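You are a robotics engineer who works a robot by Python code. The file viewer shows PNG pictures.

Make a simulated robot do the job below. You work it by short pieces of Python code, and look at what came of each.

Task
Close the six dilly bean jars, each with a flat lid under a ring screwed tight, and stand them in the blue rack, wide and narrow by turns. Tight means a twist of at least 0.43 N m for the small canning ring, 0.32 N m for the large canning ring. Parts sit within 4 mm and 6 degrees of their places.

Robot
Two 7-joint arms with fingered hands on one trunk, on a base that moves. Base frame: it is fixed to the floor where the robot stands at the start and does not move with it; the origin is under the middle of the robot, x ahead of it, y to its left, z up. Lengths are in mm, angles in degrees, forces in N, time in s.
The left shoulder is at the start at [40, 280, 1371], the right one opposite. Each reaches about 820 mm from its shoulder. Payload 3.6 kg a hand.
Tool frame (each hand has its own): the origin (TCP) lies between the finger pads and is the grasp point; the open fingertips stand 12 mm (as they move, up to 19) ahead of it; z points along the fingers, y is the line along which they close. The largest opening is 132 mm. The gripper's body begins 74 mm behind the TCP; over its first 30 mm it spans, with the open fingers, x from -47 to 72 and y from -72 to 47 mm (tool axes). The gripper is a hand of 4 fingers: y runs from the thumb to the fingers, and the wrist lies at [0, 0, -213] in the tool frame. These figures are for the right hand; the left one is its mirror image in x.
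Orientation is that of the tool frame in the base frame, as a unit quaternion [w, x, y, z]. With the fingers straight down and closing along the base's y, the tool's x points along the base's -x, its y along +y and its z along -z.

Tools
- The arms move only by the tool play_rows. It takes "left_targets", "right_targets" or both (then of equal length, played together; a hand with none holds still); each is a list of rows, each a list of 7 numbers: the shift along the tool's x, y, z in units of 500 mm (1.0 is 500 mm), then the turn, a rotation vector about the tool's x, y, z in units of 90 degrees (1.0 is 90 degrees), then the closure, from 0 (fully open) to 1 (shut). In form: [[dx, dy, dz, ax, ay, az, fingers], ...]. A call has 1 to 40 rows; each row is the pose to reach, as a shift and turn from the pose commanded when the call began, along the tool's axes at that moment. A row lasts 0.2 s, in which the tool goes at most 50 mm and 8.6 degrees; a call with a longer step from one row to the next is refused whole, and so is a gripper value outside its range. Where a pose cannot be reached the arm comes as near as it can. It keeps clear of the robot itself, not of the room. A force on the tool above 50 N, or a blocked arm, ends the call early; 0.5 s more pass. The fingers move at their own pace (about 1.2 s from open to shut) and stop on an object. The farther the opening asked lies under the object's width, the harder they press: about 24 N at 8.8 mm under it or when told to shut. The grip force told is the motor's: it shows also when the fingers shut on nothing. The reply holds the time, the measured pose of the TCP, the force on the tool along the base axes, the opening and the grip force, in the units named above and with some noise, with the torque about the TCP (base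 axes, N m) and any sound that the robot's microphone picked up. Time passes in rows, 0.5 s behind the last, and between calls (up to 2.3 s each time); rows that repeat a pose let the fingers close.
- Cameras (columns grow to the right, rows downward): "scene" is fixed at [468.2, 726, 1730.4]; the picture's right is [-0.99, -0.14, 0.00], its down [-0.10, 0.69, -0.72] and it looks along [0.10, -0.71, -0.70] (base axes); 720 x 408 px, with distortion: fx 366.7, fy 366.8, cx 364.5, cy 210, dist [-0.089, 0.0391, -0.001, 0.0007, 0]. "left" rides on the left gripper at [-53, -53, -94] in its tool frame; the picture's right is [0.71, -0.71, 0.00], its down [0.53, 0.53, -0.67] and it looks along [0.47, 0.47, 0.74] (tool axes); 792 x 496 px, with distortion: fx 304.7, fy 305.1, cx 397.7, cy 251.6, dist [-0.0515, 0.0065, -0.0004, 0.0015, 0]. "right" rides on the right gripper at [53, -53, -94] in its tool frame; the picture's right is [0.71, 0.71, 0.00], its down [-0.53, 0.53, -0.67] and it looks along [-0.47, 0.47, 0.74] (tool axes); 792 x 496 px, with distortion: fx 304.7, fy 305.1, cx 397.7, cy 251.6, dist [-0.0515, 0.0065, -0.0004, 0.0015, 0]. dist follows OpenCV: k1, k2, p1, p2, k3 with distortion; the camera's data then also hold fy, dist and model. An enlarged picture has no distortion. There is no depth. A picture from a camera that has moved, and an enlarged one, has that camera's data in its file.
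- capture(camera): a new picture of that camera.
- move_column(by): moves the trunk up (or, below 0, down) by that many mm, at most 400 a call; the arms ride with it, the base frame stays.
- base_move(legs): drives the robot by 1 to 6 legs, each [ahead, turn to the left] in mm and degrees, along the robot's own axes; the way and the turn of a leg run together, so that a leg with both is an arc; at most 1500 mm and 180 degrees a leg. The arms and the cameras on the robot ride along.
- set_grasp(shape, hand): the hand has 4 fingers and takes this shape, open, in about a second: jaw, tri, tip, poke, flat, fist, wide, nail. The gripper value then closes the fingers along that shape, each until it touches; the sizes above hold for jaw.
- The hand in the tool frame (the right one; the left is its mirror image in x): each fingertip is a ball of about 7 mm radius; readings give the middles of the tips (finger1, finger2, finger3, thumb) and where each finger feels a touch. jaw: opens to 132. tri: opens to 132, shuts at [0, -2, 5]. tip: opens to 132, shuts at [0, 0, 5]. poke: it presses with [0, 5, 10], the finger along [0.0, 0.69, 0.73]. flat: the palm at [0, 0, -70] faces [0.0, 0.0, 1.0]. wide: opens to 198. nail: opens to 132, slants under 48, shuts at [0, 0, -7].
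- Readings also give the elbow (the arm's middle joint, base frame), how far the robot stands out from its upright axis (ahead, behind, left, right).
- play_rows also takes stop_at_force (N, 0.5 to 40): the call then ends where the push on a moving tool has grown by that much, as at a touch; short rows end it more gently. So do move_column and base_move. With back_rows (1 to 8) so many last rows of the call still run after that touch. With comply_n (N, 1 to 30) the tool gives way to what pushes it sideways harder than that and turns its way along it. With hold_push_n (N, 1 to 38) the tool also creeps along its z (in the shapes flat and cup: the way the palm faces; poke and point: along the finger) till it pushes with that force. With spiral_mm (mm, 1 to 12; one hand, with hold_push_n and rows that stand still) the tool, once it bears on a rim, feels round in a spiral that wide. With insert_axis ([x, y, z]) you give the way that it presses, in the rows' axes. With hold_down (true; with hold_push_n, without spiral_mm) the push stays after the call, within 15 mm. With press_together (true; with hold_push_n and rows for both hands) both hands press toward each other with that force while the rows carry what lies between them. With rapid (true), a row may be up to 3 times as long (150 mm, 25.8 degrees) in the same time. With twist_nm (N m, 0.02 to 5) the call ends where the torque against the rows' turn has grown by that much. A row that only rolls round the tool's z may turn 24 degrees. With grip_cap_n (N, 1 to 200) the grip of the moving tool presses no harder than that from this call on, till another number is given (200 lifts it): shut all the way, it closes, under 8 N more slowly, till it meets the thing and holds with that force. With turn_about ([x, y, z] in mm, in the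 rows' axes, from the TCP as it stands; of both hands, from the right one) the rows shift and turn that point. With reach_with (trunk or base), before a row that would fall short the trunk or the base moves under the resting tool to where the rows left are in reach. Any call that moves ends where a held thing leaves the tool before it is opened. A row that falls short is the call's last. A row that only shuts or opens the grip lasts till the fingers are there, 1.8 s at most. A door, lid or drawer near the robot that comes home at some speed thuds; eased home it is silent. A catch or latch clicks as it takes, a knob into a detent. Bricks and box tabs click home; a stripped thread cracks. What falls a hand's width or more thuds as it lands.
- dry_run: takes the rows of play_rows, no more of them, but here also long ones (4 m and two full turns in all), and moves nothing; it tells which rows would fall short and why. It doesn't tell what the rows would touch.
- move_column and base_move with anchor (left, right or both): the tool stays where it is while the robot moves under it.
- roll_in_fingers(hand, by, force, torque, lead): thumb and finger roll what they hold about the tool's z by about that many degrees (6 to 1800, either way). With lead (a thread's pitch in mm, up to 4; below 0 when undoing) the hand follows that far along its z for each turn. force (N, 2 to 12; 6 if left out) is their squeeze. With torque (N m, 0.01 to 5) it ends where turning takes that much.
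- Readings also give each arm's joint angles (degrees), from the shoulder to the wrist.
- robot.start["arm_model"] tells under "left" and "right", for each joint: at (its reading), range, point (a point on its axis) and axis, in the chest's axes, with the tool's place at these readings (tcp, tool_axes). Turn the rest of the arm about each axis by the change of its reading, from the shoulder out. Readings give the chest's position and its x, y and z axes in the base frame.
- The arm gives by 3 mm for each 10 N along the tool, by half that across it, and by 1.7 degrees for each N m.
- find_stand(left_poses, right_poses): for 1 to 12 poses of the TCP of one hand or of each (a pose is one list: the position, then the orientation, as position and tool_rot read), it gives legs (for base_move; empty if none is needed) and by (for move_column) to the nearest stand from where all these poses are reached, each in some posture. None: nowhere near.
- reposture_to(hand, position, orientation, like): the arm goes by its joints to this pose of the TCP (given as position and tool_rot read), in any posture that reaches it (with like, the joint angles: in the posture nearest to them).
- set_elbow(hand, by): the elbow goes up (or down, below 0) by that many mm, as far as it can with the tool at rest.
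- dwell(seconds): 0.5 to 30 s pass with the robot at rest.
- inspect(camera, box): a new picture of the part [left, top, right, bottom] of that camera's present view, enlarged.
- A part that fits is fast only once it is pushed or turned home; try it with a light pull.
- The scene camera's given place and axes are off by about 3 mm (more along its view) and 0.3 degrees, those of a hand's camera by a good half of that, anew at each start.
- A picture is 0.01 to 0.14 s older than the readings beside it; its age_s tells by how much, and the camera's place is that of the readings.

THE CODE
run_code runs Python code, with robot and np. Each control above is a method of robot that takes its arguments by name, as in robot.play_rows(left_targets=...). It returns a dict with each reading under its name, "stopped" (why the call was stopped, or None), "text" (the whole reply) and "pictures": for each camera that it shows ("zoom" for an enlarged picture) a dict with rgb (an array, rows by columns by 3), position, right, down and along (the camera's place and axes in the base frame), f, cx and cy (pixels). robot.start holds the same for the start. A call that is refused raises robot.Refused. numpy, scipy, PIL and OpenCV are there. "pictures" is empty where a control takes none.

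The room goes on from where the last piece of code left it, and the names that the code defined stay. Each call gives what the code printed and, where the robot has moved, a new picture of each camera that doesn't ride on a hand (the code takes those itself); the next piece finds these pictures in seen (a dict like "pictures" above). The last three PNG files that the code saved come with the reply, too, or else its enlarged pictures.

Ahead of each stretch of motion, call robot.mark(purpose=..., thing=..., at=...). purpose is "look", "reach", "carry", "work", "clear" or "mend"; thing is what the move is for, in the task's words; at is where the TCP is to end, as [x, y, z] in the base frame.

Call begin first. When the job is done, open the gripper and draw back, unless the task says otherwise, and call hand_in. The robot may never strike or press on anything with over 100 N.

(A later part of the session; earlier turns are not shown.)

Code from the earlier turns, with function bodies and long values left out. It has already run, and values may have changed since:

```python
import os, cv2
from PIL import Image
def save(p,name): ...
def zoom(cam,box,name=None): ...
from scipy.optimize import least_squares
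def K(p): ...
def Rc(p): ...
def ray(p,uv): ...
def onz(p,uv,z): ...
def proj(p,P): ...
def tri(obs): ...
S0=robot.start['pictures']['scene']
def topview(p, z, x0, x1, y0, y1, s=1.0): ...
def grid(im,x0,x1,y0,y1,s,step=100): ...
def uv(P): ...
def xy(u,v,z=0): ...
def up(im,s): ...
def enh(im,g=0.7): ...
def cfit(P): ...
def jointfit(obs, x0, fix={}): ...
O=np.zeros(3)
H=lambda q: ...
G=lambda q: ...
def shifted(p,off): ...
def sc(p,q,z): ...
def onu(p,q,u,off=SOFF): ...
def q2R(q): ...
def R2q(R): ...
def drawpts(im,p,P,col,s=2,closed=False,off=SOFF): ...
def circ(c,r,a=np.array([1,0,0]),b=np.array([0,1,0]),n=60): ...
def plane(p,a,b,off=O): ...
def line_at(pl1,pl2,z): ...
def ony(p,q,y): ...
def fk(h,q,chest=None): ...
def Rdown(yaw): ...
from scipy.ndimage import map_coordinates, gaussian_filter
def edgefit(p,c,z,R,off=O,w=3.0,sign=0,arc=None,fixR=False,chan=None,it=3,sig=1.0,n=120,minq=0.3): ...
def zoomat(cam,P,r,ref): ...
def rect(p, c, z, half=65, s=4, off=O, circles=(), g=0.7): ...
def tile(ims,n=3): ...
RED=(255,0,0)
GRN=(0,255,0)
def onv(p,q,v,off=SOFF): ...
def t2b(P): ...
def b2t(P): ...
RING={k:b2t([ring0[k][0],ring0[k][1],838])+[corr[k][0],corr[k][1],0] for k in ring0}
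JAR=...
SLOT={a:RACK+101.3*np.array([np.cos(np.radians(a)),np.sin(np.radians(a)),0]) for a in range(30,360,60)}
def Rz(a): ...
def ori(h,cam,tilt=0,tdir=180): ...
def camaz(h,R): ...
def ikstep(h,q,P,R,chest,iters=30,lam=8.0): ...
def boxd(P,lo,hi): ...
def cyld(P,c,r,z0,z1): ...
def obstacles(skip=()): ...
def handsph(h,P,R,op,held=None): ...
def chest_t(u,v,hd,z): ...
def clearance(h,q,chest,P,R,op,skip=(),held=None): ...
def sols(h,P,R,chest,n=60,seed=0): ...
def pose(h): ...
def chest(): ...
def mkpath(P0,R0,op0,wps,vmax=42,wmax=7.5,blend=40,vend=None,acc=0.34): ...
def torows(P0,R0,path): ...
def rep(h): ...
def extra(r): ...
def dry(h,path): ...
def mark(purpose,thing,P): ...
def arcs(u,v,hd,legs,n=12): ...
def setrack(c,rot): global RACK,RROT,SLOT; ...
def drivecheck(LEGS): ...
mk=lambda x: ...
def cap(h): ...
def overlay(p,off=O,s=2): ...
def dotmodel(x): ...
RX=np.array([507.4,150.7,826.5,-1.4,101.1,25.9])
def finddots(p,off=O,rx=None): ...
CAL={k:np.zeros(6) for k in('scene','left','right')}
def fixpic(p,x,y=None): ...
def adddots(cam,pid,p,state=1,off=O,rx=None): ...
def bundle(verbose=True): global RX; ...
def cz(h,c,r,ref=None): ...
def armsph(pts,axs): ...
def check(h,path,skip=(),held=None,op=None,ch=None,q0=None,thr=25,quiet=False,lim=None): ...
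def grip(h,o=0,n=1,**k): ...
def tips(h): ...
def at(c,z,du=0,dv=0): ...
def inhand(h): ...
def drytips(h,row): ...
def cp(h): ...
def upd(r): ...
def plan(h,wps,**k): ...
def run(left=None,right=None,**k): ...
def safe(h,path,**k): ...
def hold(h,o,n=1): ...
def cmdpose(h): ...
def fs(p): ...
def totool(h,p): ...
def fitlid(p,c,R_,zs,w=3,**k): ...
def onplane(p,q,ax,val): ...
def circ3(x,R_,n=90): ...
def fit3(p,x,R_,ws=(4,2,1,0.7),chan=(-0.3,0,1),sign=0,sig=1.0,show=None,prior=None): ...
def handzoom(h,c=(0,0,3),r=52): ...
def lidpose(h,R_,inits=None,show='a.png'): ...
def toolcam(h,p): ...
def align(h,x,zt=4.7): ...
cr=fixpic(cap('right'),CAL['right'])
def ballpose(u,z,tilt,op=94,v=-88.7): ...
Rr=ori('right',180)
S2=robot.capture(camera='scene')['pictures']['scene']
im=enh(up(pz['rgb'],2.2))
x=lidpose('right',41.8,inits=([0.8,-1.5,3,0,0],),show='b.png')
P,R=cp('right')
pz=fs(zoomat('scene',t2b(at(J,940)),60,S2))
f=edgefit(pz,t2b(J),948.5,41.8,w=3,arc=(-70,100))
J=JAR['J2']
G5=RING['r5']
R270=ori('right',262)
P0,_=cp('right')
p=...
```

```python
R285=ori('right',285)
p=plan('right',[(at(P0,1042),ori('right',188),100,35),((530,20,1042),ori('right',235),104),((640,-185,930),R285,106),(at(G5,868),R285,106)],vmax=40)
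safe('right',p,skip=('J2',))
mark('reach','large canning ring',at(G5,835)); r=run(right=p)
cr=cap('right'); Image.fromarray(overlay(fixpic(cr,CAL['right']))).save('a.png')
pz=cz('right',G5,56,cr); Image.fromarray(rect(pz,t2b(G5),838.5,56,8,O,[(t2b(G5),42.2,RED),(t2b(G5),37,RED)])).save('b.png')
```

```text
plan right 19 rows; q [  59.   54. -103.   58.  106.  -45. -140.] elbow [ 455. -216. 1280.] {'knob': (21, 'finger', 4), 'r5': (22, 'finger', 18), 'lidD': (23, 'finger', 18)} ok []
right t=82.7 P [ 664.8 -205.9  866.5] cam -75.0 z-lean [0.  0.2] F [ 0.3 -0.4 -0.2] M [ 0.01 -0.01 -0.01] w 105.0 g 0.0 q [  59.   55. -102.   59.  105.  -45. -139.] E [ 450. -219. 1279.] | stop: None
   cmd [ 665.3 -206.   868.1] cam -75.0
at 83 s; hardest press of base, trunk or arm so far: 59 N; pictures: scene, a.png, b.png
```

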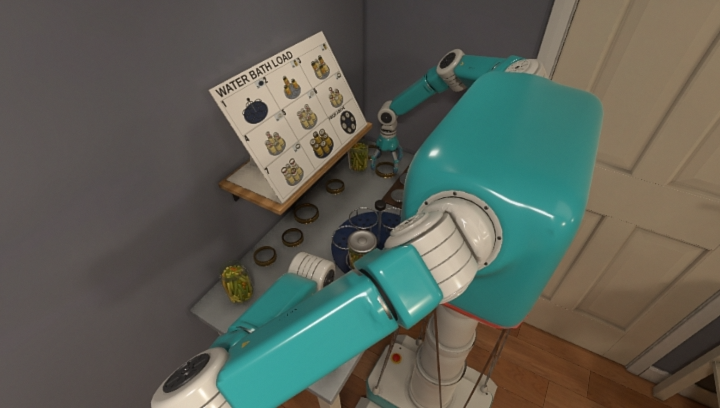

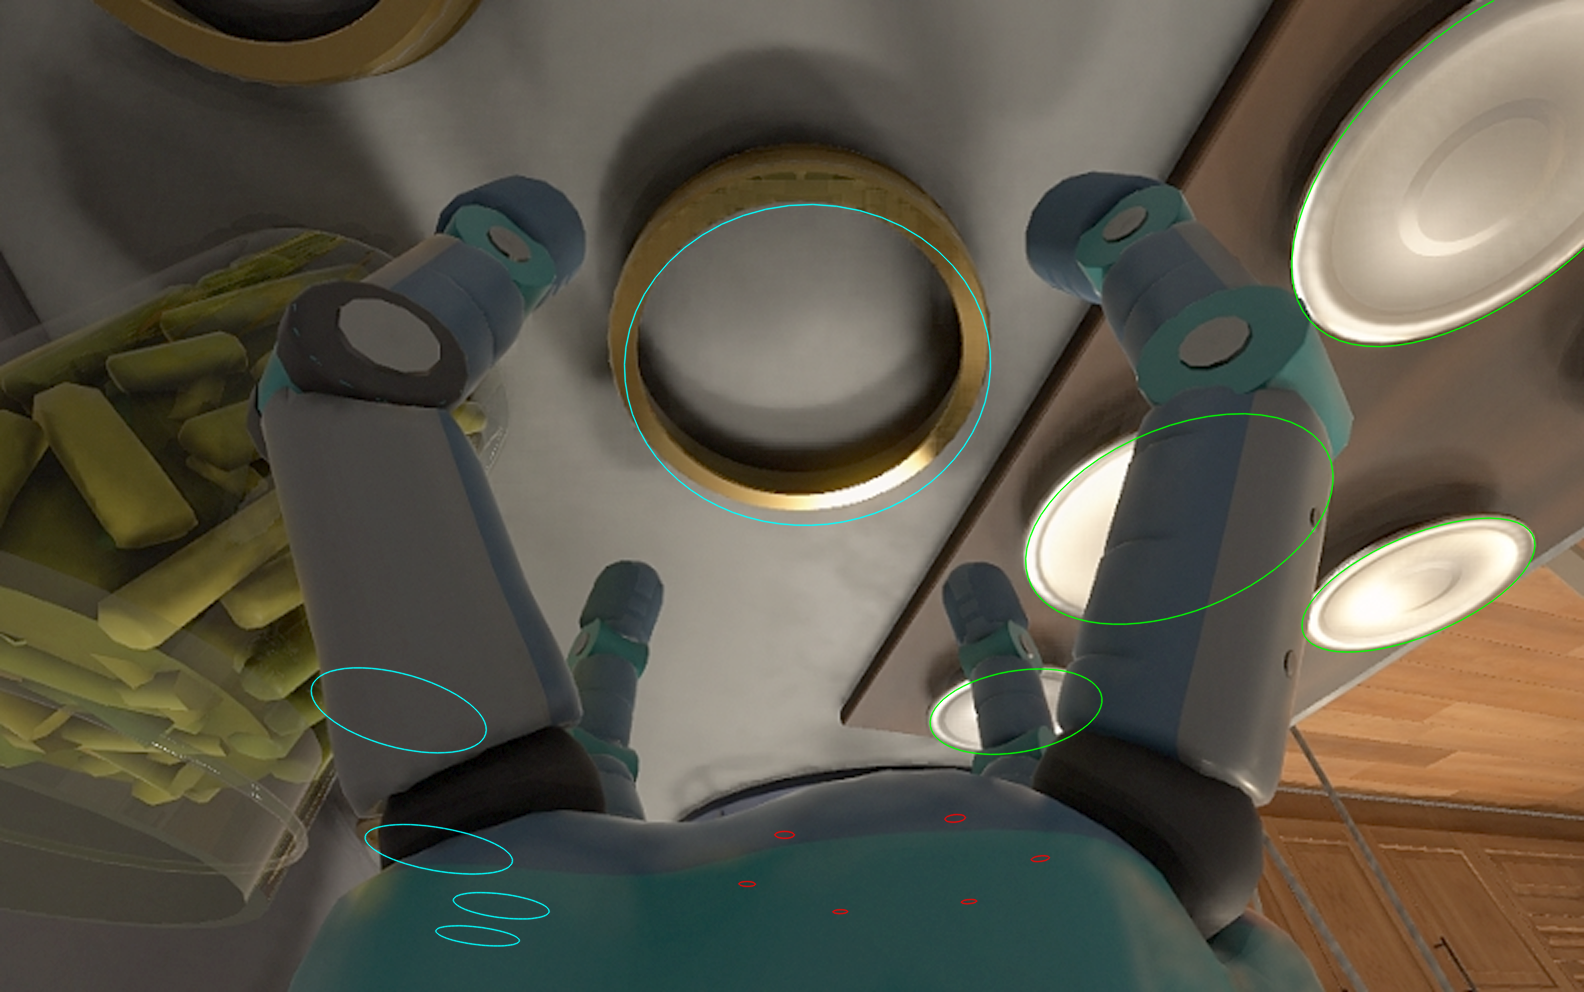

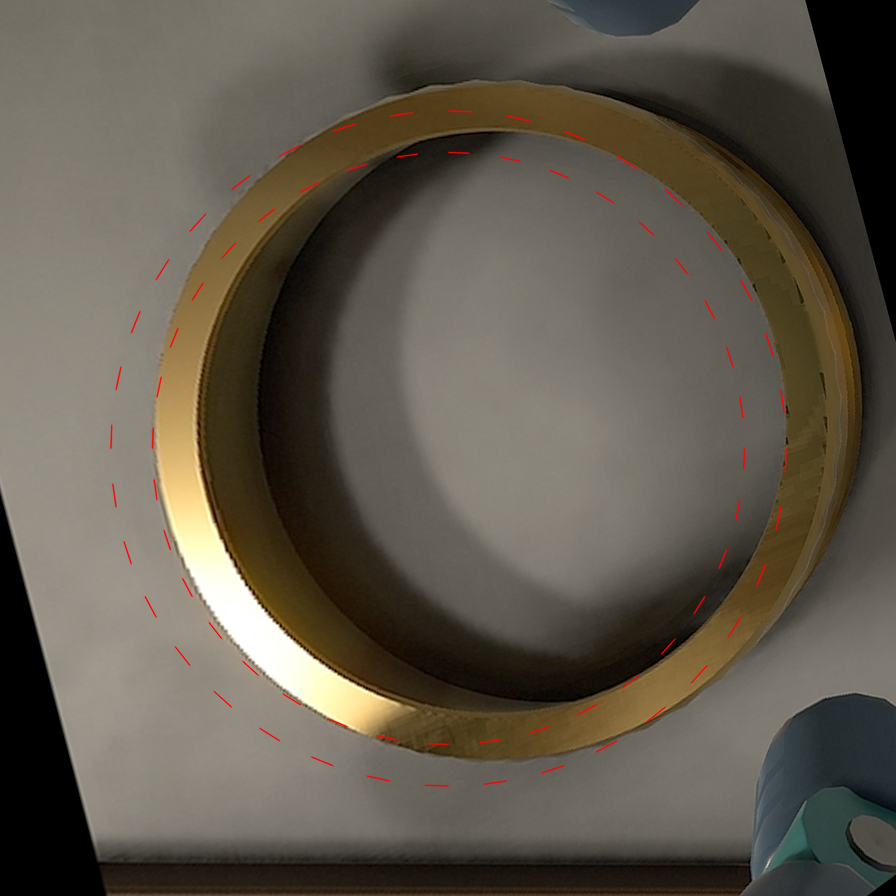

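```python
for k in RING:
    d=RING[k]-b2t(S0['position']); RING[k]=RING[k]+d/d[2]*(835.6-838)+[0.6,-0.5,0]
RING['r5']=np.array([667.8,-209.8,835.6]); G5=RING['r5']; print(RING)
p=plan('right',[(at(G5,852),R285,104,5),(at(G5,835.5),R285,104)],vmax=12); safe('right',p,skip=('r5','table'))
mark('reach','large canning ring',at(G5,835.5)); r=run(right=p); tips('right')
def ringpose(h,R_,inits,show='a.png',chan=(1,0,-1)):
    hz=handzoom(h,(0,0,2),R_+18); best=[]
    for x0 in inits:
        try: best.append(fit3(hz,x0,R_,ws=(3,1.5,1,.7),chan=chan))
        except Exception as e: pass
    f=max(best,key=lambda f:f[1]); fit3(hz,f[0],R_,ws=(1,),show=show,chan=chan); print('  in hand',f[0],f[1],'%.2f'%f[2]); return f[0]
x=ringpose('right',37.8,([0,0,-1,0,0],[1,-1,-2,0,0]))
```

```text
{'r1': array([796. , 372. , 835.6]), 'r2': array([768.5, 265.6, 835.6]), 'r3': array([796.2, 151.5, 835.6]), 'r4': array([788.3, -21.5, 835.6]), 'r5': array([ 667.8, -209.8,  835.6]), 'r6': array([ 776.9, -284.8,  835.6])}
 plan right 5 rows; q [  54.   48. -100.   47.  108.  -45. -146.] elbow [ 455. -196. 1245.] {'r6': (21, 'finger', 3), 'lidD': (16, 'finger', 4)} ok []
right t=83.9 P [ 667.9 -208.5  837.1] cam -75.1 z-lean [0.  0.2] F [ 0.2 -0.2  0.3] M [ 0.01 -0.02  0.01] w 105.6 g 0.0 q [  54.   49.  -99.   48.  107.  -45. -145.] E [ 457. -201. 1247.] | stop: None
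   cmd [ 667.6 -209.5  836. ] cam -75.0
  tips [[59.0, -0.2, 6.4], [-0.1, 58.5, 4.3], [-58.7, 0.1, 6.1], [-0.2, -58.6, 6.3]] centre [ 0.2 -0.1] R-7 51.7 world [ 667.9 -208.7  837.1]
  in hand [-0.3  1.5  0.5 -0.8  0.3] 90 0.08
at 84 s; hardest press of base, trunk or arm so far: 59 N; pictures: scene, a.png
```

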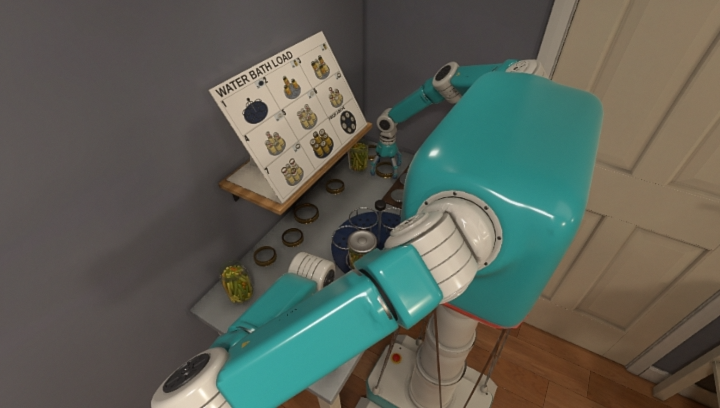

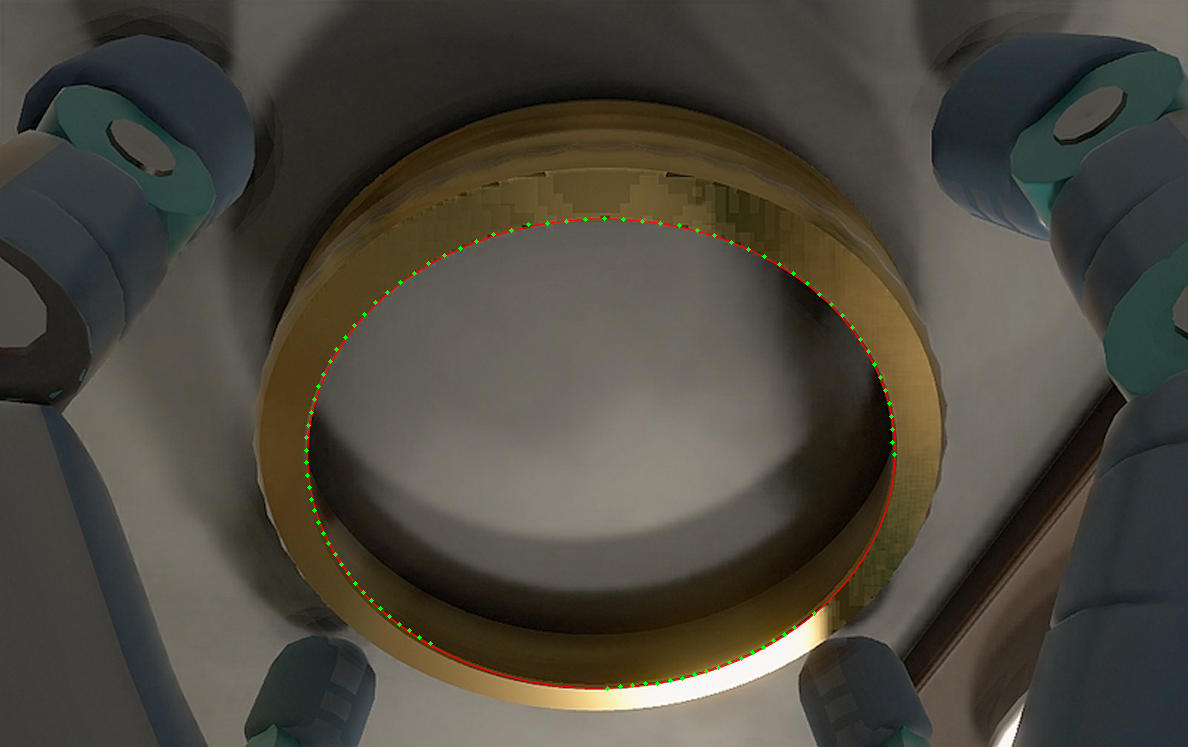

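```python
P0,R0_=cp('right'); P1=P0+R0_@np.array([-0.2,0.8,1.6]); mark('reach','large canning ring',P1)
r=run(right=[(P1,R285,96),(P1,R285,0)],grip_cap_n=200); tips('right')
x=ringpose('right',37.8,([0,0,-1,0,0],[1,-1,-3,0,0]))
```

```text
right t=85.4 P [ 666.6 -210.2  834.7] cam -75.1 z-lean [0.1 0.1] F [-0.2 -0.3  0.3] M [-0.02 -0.02 -0.01] w 83.9 g 23.9 q [  54.   49.  -99.   48.  107.  -45. -145.] E [ 453. -200. 1248.] | stop: None
   cmd [ 667.2 -209.1  834. ] cam -75.0
  extra: {'right_touch': [[44.0, -0.9, 5.1], [0.6, 41.7, 5.4], [-45.1, 1.3, 5.0], [-1.0, -46.7, 5.3]]}
  tips [[48.2, 0.0, 4.9], [-0.4, 45.5, 5.3], [-47.7, -0.1, 4.9], [0.1, -50.3, 6.2]] centre [ 0.3 -2.4] R-7 41.0 world [ 668.5 -211.7  834.7]
  in hand [-0.6 -2.4 -1.8 -1.1 -0.3] 94 0.11
at 85 s; hardest press of base, trunk or arm so far: 59 N; pictures: scene, a.png
```

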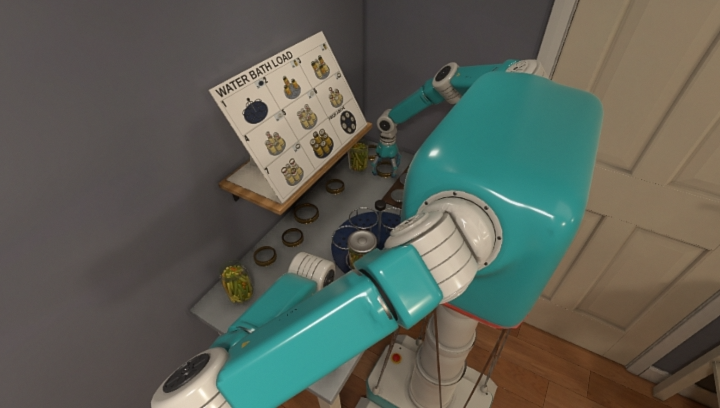

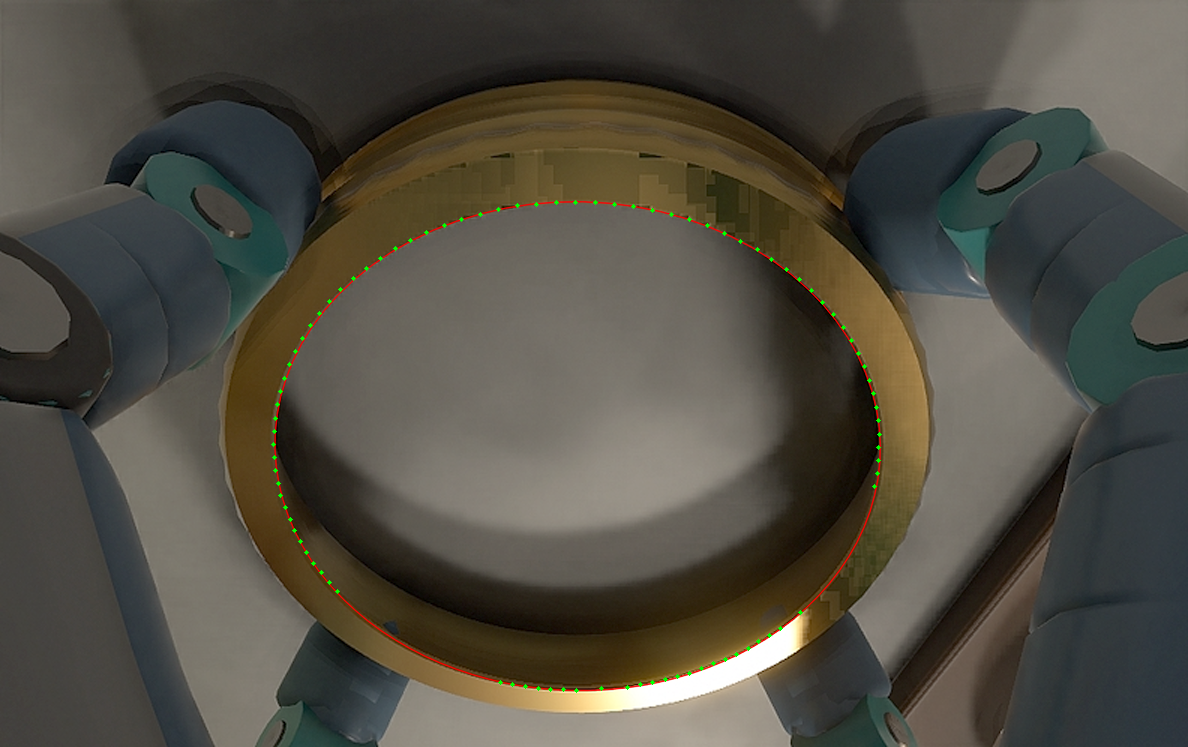

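```python
IH=np.array([0.2,-2.3,0]); del RING['r5']; HR=(45,-2,14)
Rs=ori('right',39); T=at(J,0)-Rs@IH; P0,_=cp('right')
p=plan('right',[(at(P0,880,-6,4),ori('right',287),0,25),((535,-40,1040),ori('right',340),0),((508,235,1044),ori('right',35),0,35),(at(T,975),Rs,0)],vmax=40)
safe('right',p,held=HR,op=84,skip=('table',))
mark('carry','large canning ring',at(T,945)); r=run(right=p); tips('right')
x=ringpose('right',37.3,([0,-3,-3,0,0],))
cr=cap('right'); Image.fromarray(overlay(fixpic(cr,CAL['right']))).save('b.png')
```

```text
plan right 20 rows; q [  85.   17. -104.  102.   78.  -61. -159.] elbow [ 545.    4. 1335.] {'shelf': (22, 'cam', 8), 'knob': (19, 'finger', 17), 'J2': (11, 'held', 19), 'lidD': (21, 'finger', 0)} ok []
right t=90.0 P [509.7 250.4 975. ] cam 38.8 z-lean [0.2 0.1] F [-0.2  0.  -0.4] M [ 0.02 -0.    0.01] w 82.2 g 23.7 q [  86.   17. -105.  103.   78.  -59. -158.] E [ 547.    6. 1341.] | stop: None
   cmd [509.5 251.3 975. ] cam 39.0
  extra: {'right_touch': [[43.8, -1.3, 4.5], [1.4, 42.5, 5.2], [-43.8, 0.7, 4.4], [-1.0, -46.5, 4.7]]}
  tips [[47.2, 0.4, 5.6], [0.1, 45.4, 5.5], [-47.7, -0.1, 4.9], [0.1, -49.9, 4.8]] centre [-0.2 -2.3] R-7 40.6 world [509.7 252.7 975. ]
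  in hand [ 0.3 -3.4 -4.1 -0.2 -0.3] 89 0.09
at 90 s; hardest press of base, trunk or arm so far: 59 N; pictures: scene, a.png, b.png
```

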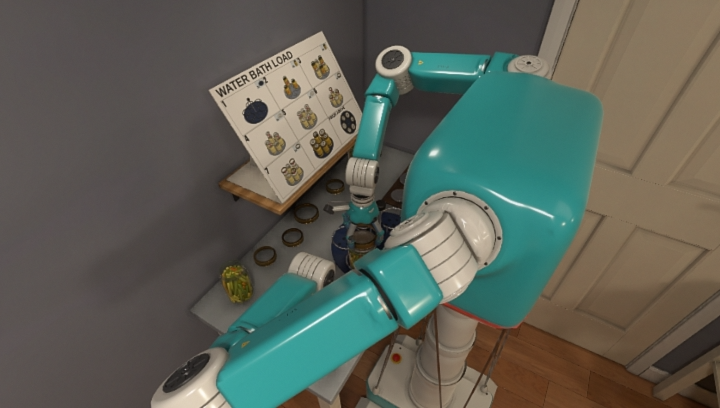

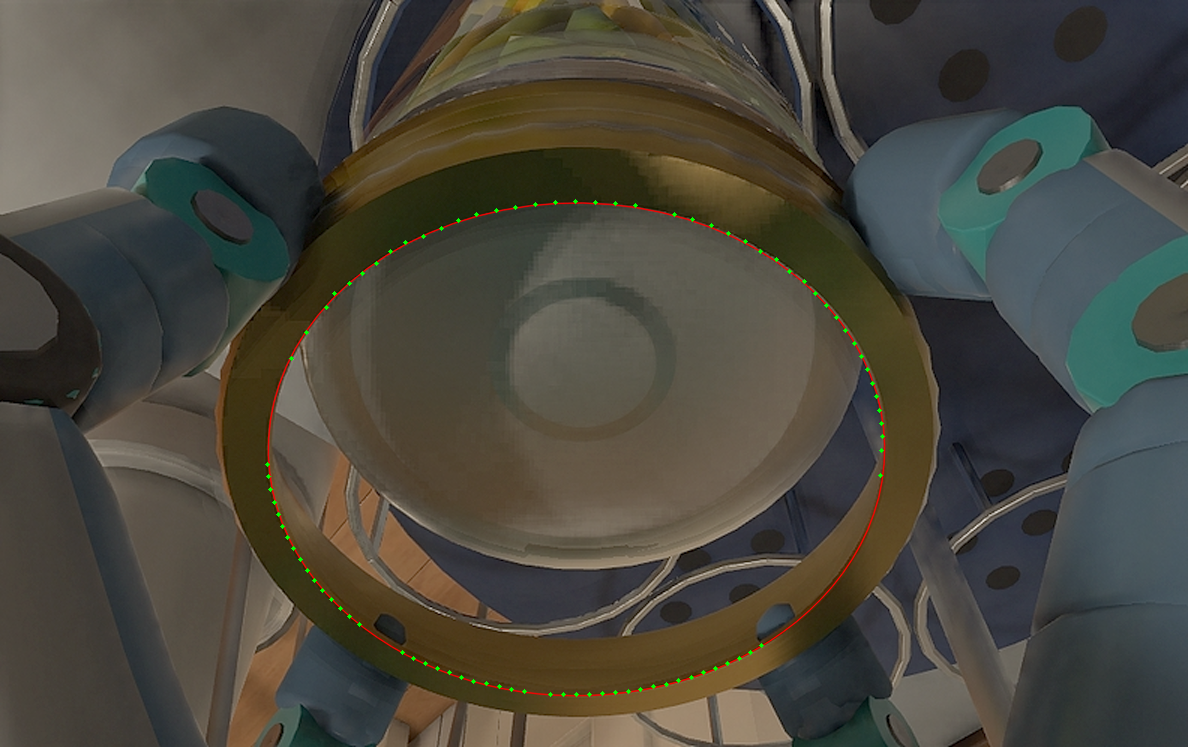

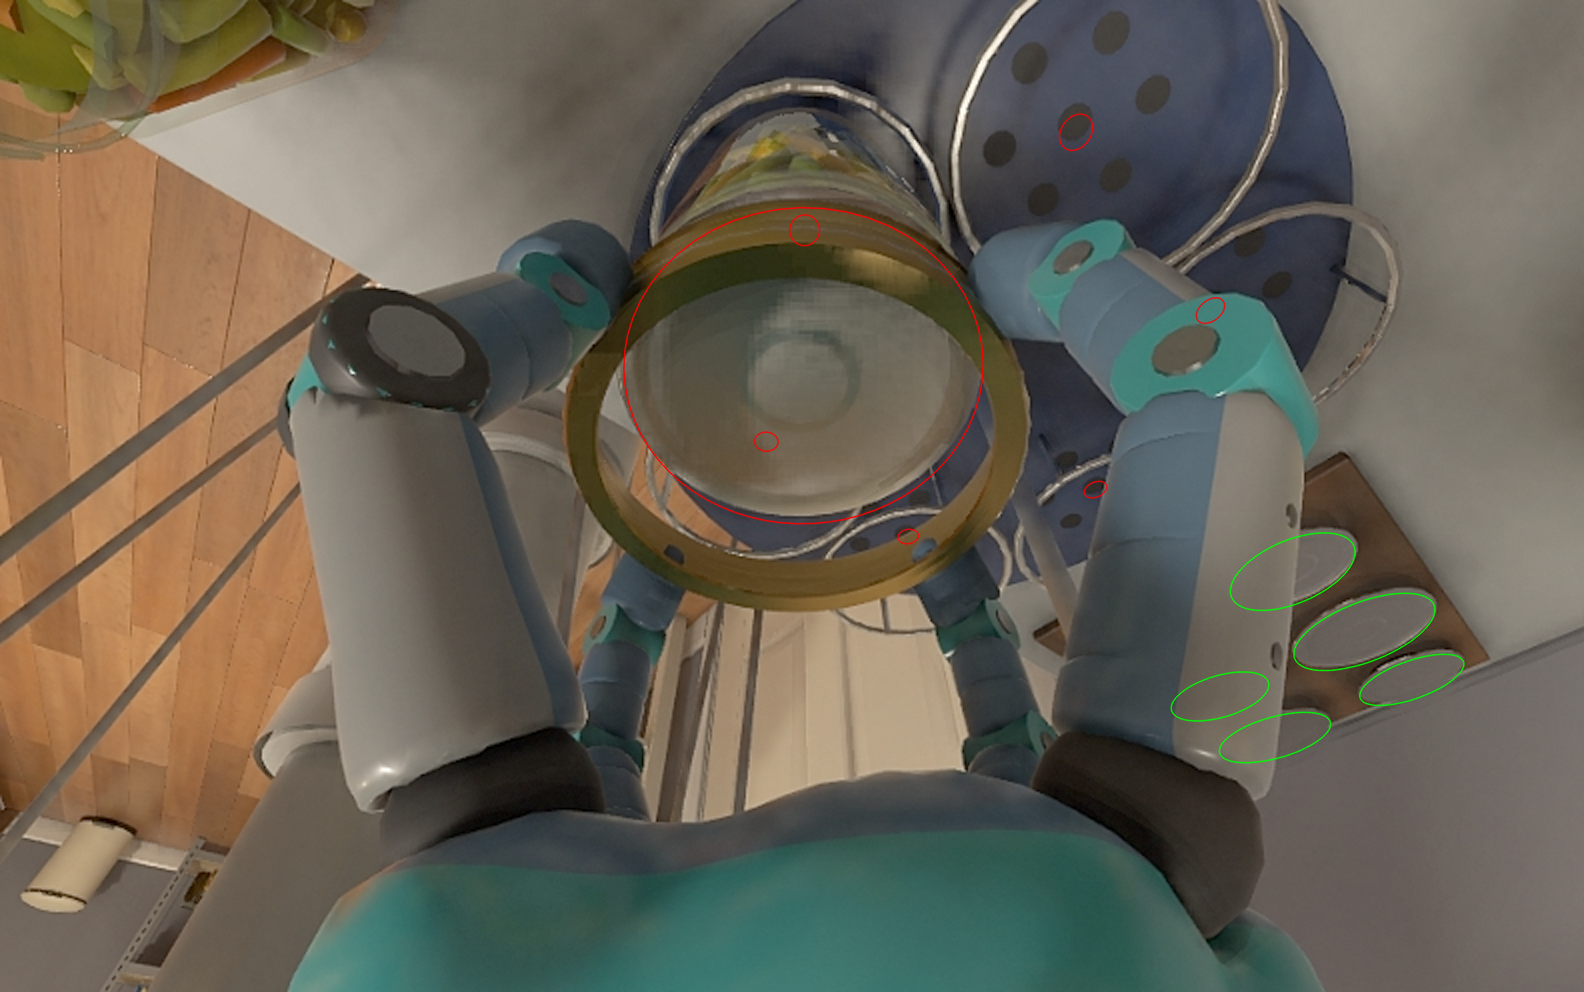

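```python
def lidbelow(h,R_,z0,c0=(0,0),half=75,show='a.png',chan=(1,1,1)):
    """lid seen through the held ring: its far arc, in tool axes; returns the centre for the height z0 and a free fit"""
    hz=handzoom(h,(0,0,z0*0.6),R_+14); g=gaussian_filter(hz['rgb'].astype(float)@np.array(chan,float),1.0)
    a0=135 if h=='right' else 45; t=np.radians(np.linspace(a0-half,a0+half,80)); d=np.c_[np.cos(t),np.sin(t),0*t]; c=np.array([c0[0],c0[1],z0],float)
    for w in (4,2,1):
        rs=np.arange(-w,w+.01,.04); P=c+d[:,None]*(R_+rs)[None,:,None]; q=proj(hz,P.reshape(-1,3))
        dd=np.abs(np.gradient(map_coordinates(g,[q[:,1],q[:,0]],order=3,mode='nearest').reshape(80,-1),axis=1)); j=dd.argmax(1); E=q.reshape(80,-1,2)[np.arange(80),j]
        f=lambda x,z:np.linalg.norm(onz(hz,E,z)[:,:2]-x[:2],axis=1)-R_
        s=least_squares(lambda x:f(x,z0),c[:2],loss='cauchy',f_scale=0.15); c[:2]=s.x
    s2=least_squares(lambda x:f(x,x[2]),c,loss='cauchy',f_scale=0.15); inl=np.abs(s2.fun)<0.25
    im=enh(up(hz['rgb'],1.5)); drawpts(im,hz,circ(c,R_),RED,1.5,True,O)
    for e in E[inl]: cv2.circle(im,(int(e[0]*1.5),int(e[1]*1.5)),2,GRN,-1)
    Image.fromarray(im).save(show); print('  lid in hand',c,'free',s2.x,inl.sum()); return c,s2.x
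c1,c2=lidbelow('right',41.8,28.5,(0,-3))
print(adddots('right','R5',zoom('right',[470,0,700,170]))); bundle(); setrack(RX[:2],RX[3]); print(SLOT[90])
P,R=cp('right'); print(P+R@c1,P+R@c2)
```

```text
lid in hand [ 0.8 -2.5 28.5] free [ 0.9 -2.6 28.4] 77
8
{'scene': array([ 3.1 , -0.93, -2.35,  0.03, -0.02, -0.  ]), 'left': array([ 0.71, -0.2 ,  0.59, -0.07, -0.09, -0.06]), 'right': array([-2.04,  0.28,  0.43, -0.08,  0.05,  0.08])} {0: array([561.34, 194.24, 827.74,  -0.03, 101.22,  26.07]), 1: array([508.54, 151.55, 827.74,  -1.27, 101.22,  26.07])} rms 0.35
{'R0': array([ 0.03, -0.04, -0.06,  0.  ,  0.03, -0.06]), 'R1': array([-0.11, -0.08,  0.01,  0.03, -0.02,  0.05]), 'R2': array([-0.17,  0.14, -0.02, -0.01,  0.04,  0.04]), 'R5': array([-0.2 , -0.65,  0.07, -0.08,  0.04,  0.01])}
[510.8 252.6 826.5]
[510.6 253.7 946.5] [510.6 253.8 946.6]
at 90 s; hardest press of base, trunk or arm so far: 59 N; pictures: a.png
```

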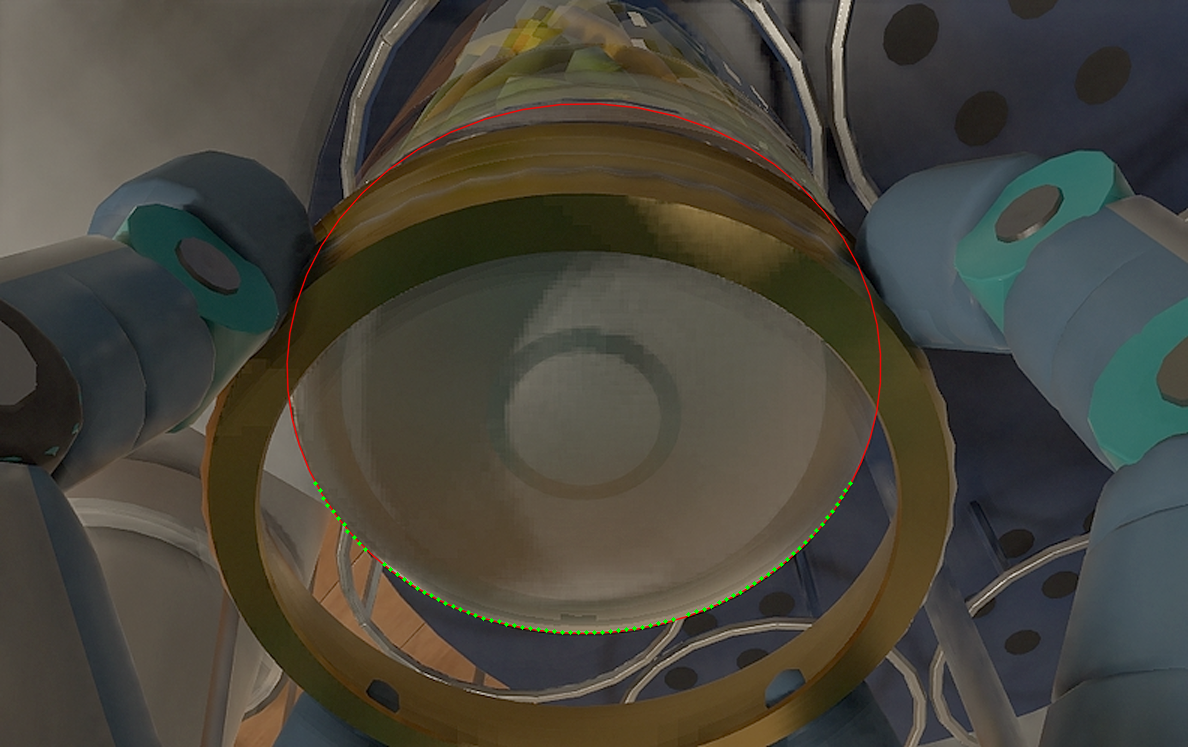

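```python
P0,R0_=cp('right'); T=P0+[0.2,-1.0,0]; mark('carry','large canning ring',at(T,948))
r=run(right=[(at(T,z),Rs,0) for z in (971,966,962,959,956,953,950,947,944)],stop_at_force=4); tips('right'); print(r['text'].split('chest axes')[1])
c1,c2=lidbelow('right',41.8,cp('right')[0][2]-946.5,(0,-3),half=50)
pz=fs(zoomat('scene',t2b(at(J,940)),60,S2)); Image.fromarray(enh(up(pz['rgb'],2))).save('b.png')
```

```text
right t=92.3 P [510.6 249.1 950.8] cam 38.8 z-lean [0.2 0.1] F [0.9 1.  2.5] M [-0.04  0.01  0.02] w 82.1 g 23.4 q [  84.   15. -107.  100.   76.  -58. -159.] E [ 544.   10. 1322.] | stop: stopped in row 9 (right hand): the force on the tool changed by as much as was asked; the commanded pose now lies on the row's line, as far along as the tool got
   cmd [509.7 250.2 949. ] cam 39.0
  extra: {'right_touch': [[43.5, -1.4, 5.2], [0.3, 42.2, 5.1], [-44.1, 1.8, 5.0], [-0.9, -47.4, 4.8]], 'stopped in row 9 (right hand)': "the force on the tool changed by as much as was asked; the commanded pose now lies on the row's line, as far along as the tool got"}
  tips [[47.2, 0.4, 5.6], [0.1, 45.4, 5.5], [-47.7, -0.1, 4.9], [0.1, -49.9, 4.8]] centre [-0.2 -2.3] R-7 40.6 world [510.6 251.4 950.8]
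: [[0.9238, -0.3828, -0.0011], [0.3828, 0.9238, 0.0], [0.001, -0.0004, 1.0]]
hardest press of base, trunk or arm so far: 59 N
stops so far: 1
stopped in row 9 (right hand): the force on the tool changed by as much as was asked; the commanded pose now lies on the row's line, as far along as the tool got
  lid in hand [-1.6  0.4  2.5] free [-1.8  0.6  2.7] 51
at 92 s; hardest press of base, trunk or arm so far: 59 N; pictures: scene, a.png, b.png
```

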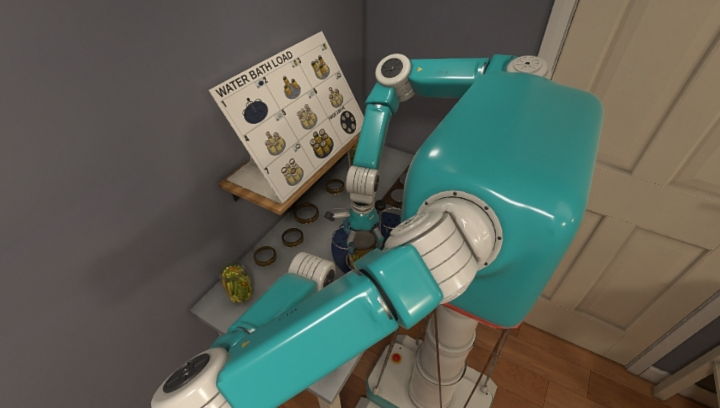

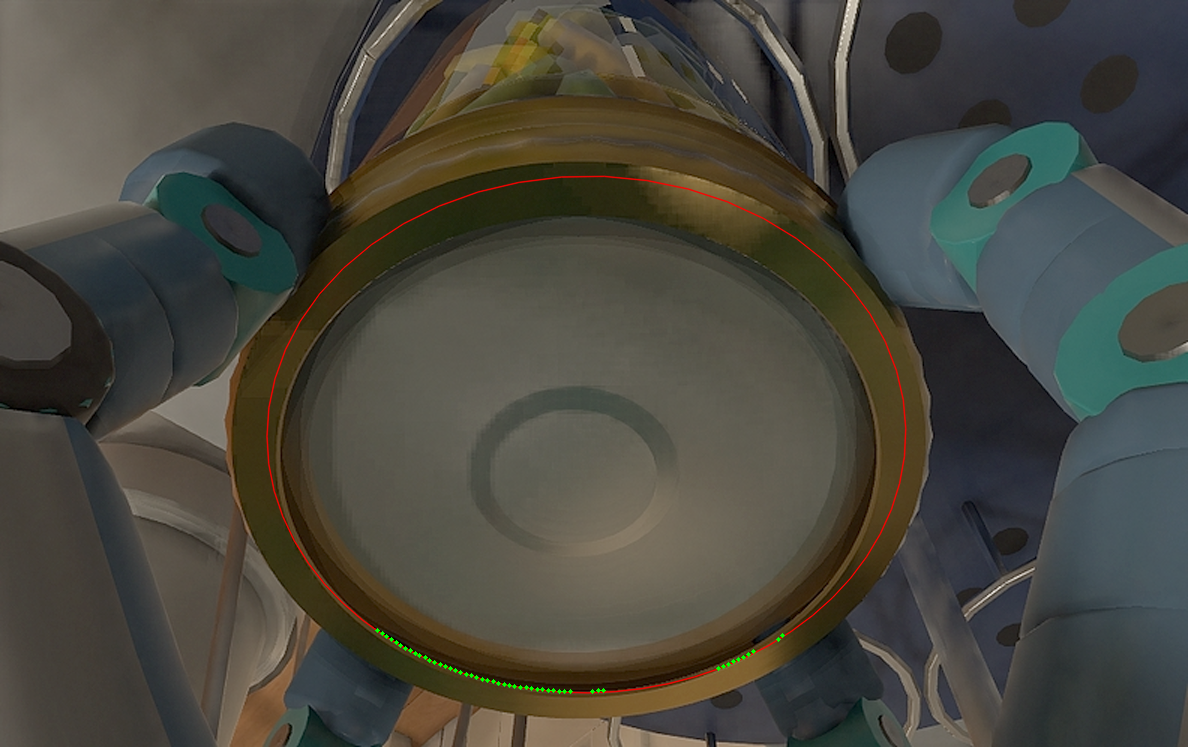

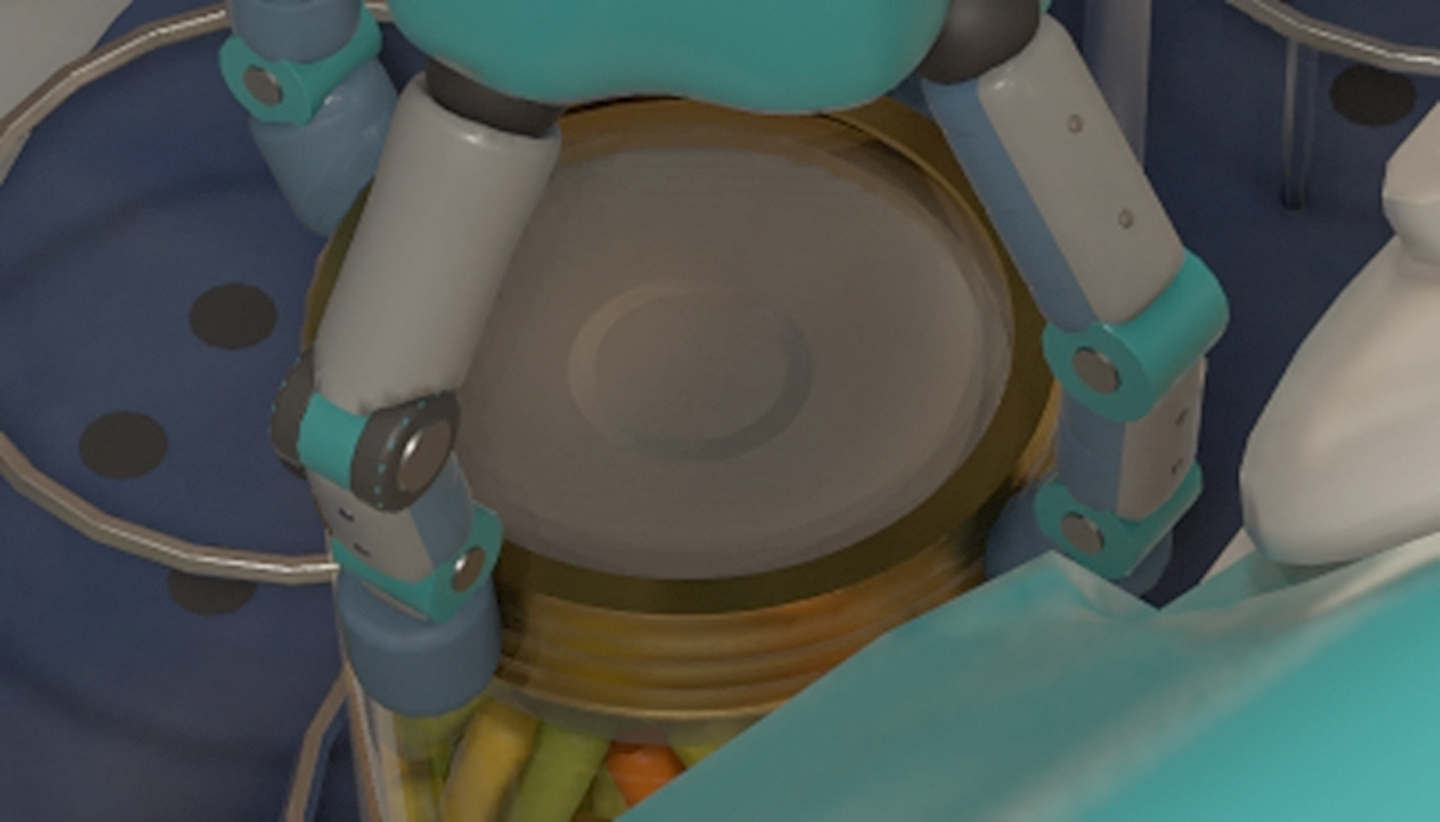

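```python
def screw(h,total,step,push,twist,about=None,ramp=True,**k):
    a=[];t=0;s=step/3 if ramp else step
    while t<total-1e-6 and len(a)<40: t=min(total,t+s); a.append(t); s=min(step,s+step/3)
    about=inhand(h) if about is None else about; c0=camaz(h,pose(h)[1]); z0=pose(h)[0][2]
    r=upd(robot.play_rows(**{h+'_targets':[[0,0,0,0,0,x/90,1] for x in a]},turn_about=[float(v) for v in about],hold_push_n=push,**({'twist_nm':twist} if twist else {}),**k))
    rep(h); extra(r); tips(h); print('  turned %.1f, sank %.1f, cmd'%((c0-camaz(h,pose(h)[1]))%360,z0-pose(h)[0][2]),cp(h)[0]); return r
def jarshot(J,name='b.png'):
    pz=fs(zoomat('scene',t2b(at(J,915)),75,S2)); Image.fromarray(enh(up(pz['rgb'],1.6))).save(name); return pz
j0=jarshot(J,'a.png')
mark('work','large canning ring',at(T,945))
try: r=screw('right',265,14,8,0.12,about=[0,-2.3,0])
except robot.Refused as e: print(e)
j1=jarshot(J)
```

```text
right t=97.4 P [512.2 253.2 946.4] cam 141.3 z-lean [-0.1  0.1] F [-0.6 -1.2  3.1] M [ 0.01 -0.03 -0.14] w 82.1 g 23.6 q [ 48.  14. -72.  98.  49. -94.  79.] E [ 466.  -35. 1159.] | stop: stopped in row 20 (right hand): the torque grew by the amount asked; the commanded pose is now the measured one
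  extra: {'right_touch': [[43.8, -0.8, 5.4], [1.6, 42.0, 4.8], [-44.0, 1.6, 4.9], [-1.1, -45.9, 4.4]], 'stopped in row 20 (right hand)': 'the torque grew by the amount asked; the commanded pose is now the measured one'}
  tips [[47.2, 0.4, 5.6], [0.1, 45.4, 5.5], [-47.7, -0.1, 4.9], [0.1, -49.9, 4.8]] centre [-0.2 -2.3] R-7 40.6 world [510.  252.7 946.4]
  turned 257.5, sank 4.4, cmd [512.2 253.3 944. ]
at 97 s; hardest press of base, trunk or arm so far: 59 N; pictures: scene, a.png, b.png
```

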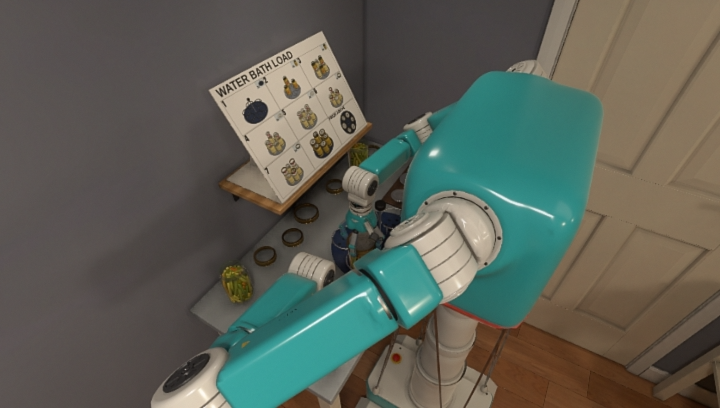

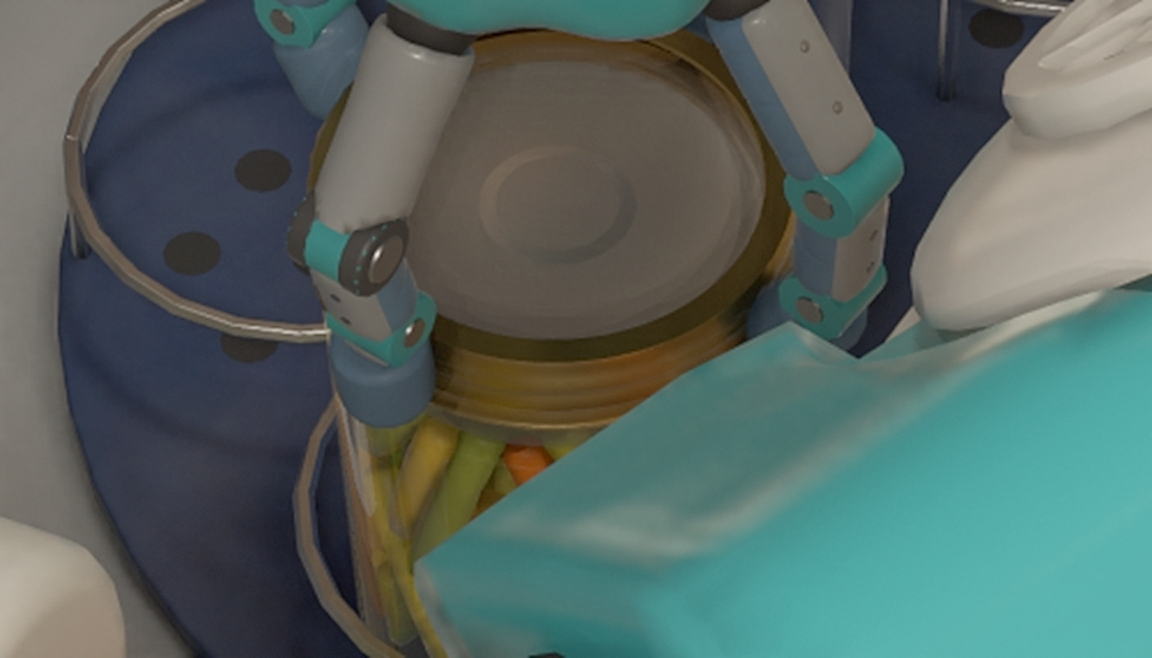

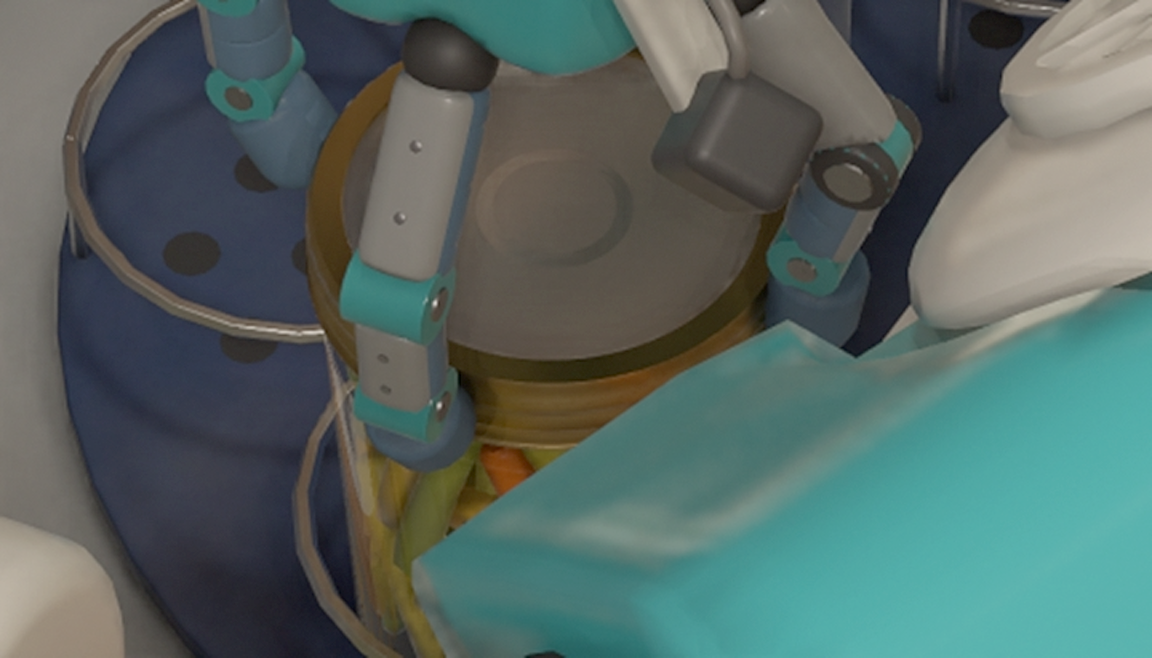

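```python
mark('work','large canning ring',cp('right')[0])
r=upd(robot.play_rows(right_targets=[[0,0,0,0,0,0,1]]*5,hold_push_n=24,hold_down=True)); rep('right'); extra(r); tips('right'); print(cp('right')[0])
x=ringpose('right',37.3,([0,-3,-4,0,0],[0,-3,-6,0,0]),chan=(1,0,-1))
```

```text
right t=98.6 P [512.  254.  944.5] cam 141.4 z-lean [0.2 0. ] F [-0.5 -4.  23.6] M [-0.11  0.06 -0.11] w 81.5 g 24.0 q [ 48.  14. -72.  97.  49. -94.  79.] E [ 466.  -30. 1160.] | stop: None
  extra: {'left_mean force': [0.07, -0.24, -0.36], 'right_mean force': [-1.18, -2.24, 19.03], 'right_still pressing with': 24, 'right_touch': [[43.8, -1.4, 4.6], [0.1, 42.7, 4.8], [-45.3, 1.1, 5.1], [-1.4, -45.7, 4.6]]}
  tips [[47.2, 0.4, 5.6], [0.1, 45.4, 5.5], [-47.7, -0.1, 4.9], [0.1, -49.9, 4.8]] centre [-0.2 -2.3] R-7 40.6 world [509.8 253.5 944.5]
[512.2 253.4 933.9]
  in hand [-0.4 -2.  -5.  -0.3 -0.7] 91 0.09
at 99 s; hardest press of base, trunk or arm so far: 59 N; pictures: scene, a.png
```

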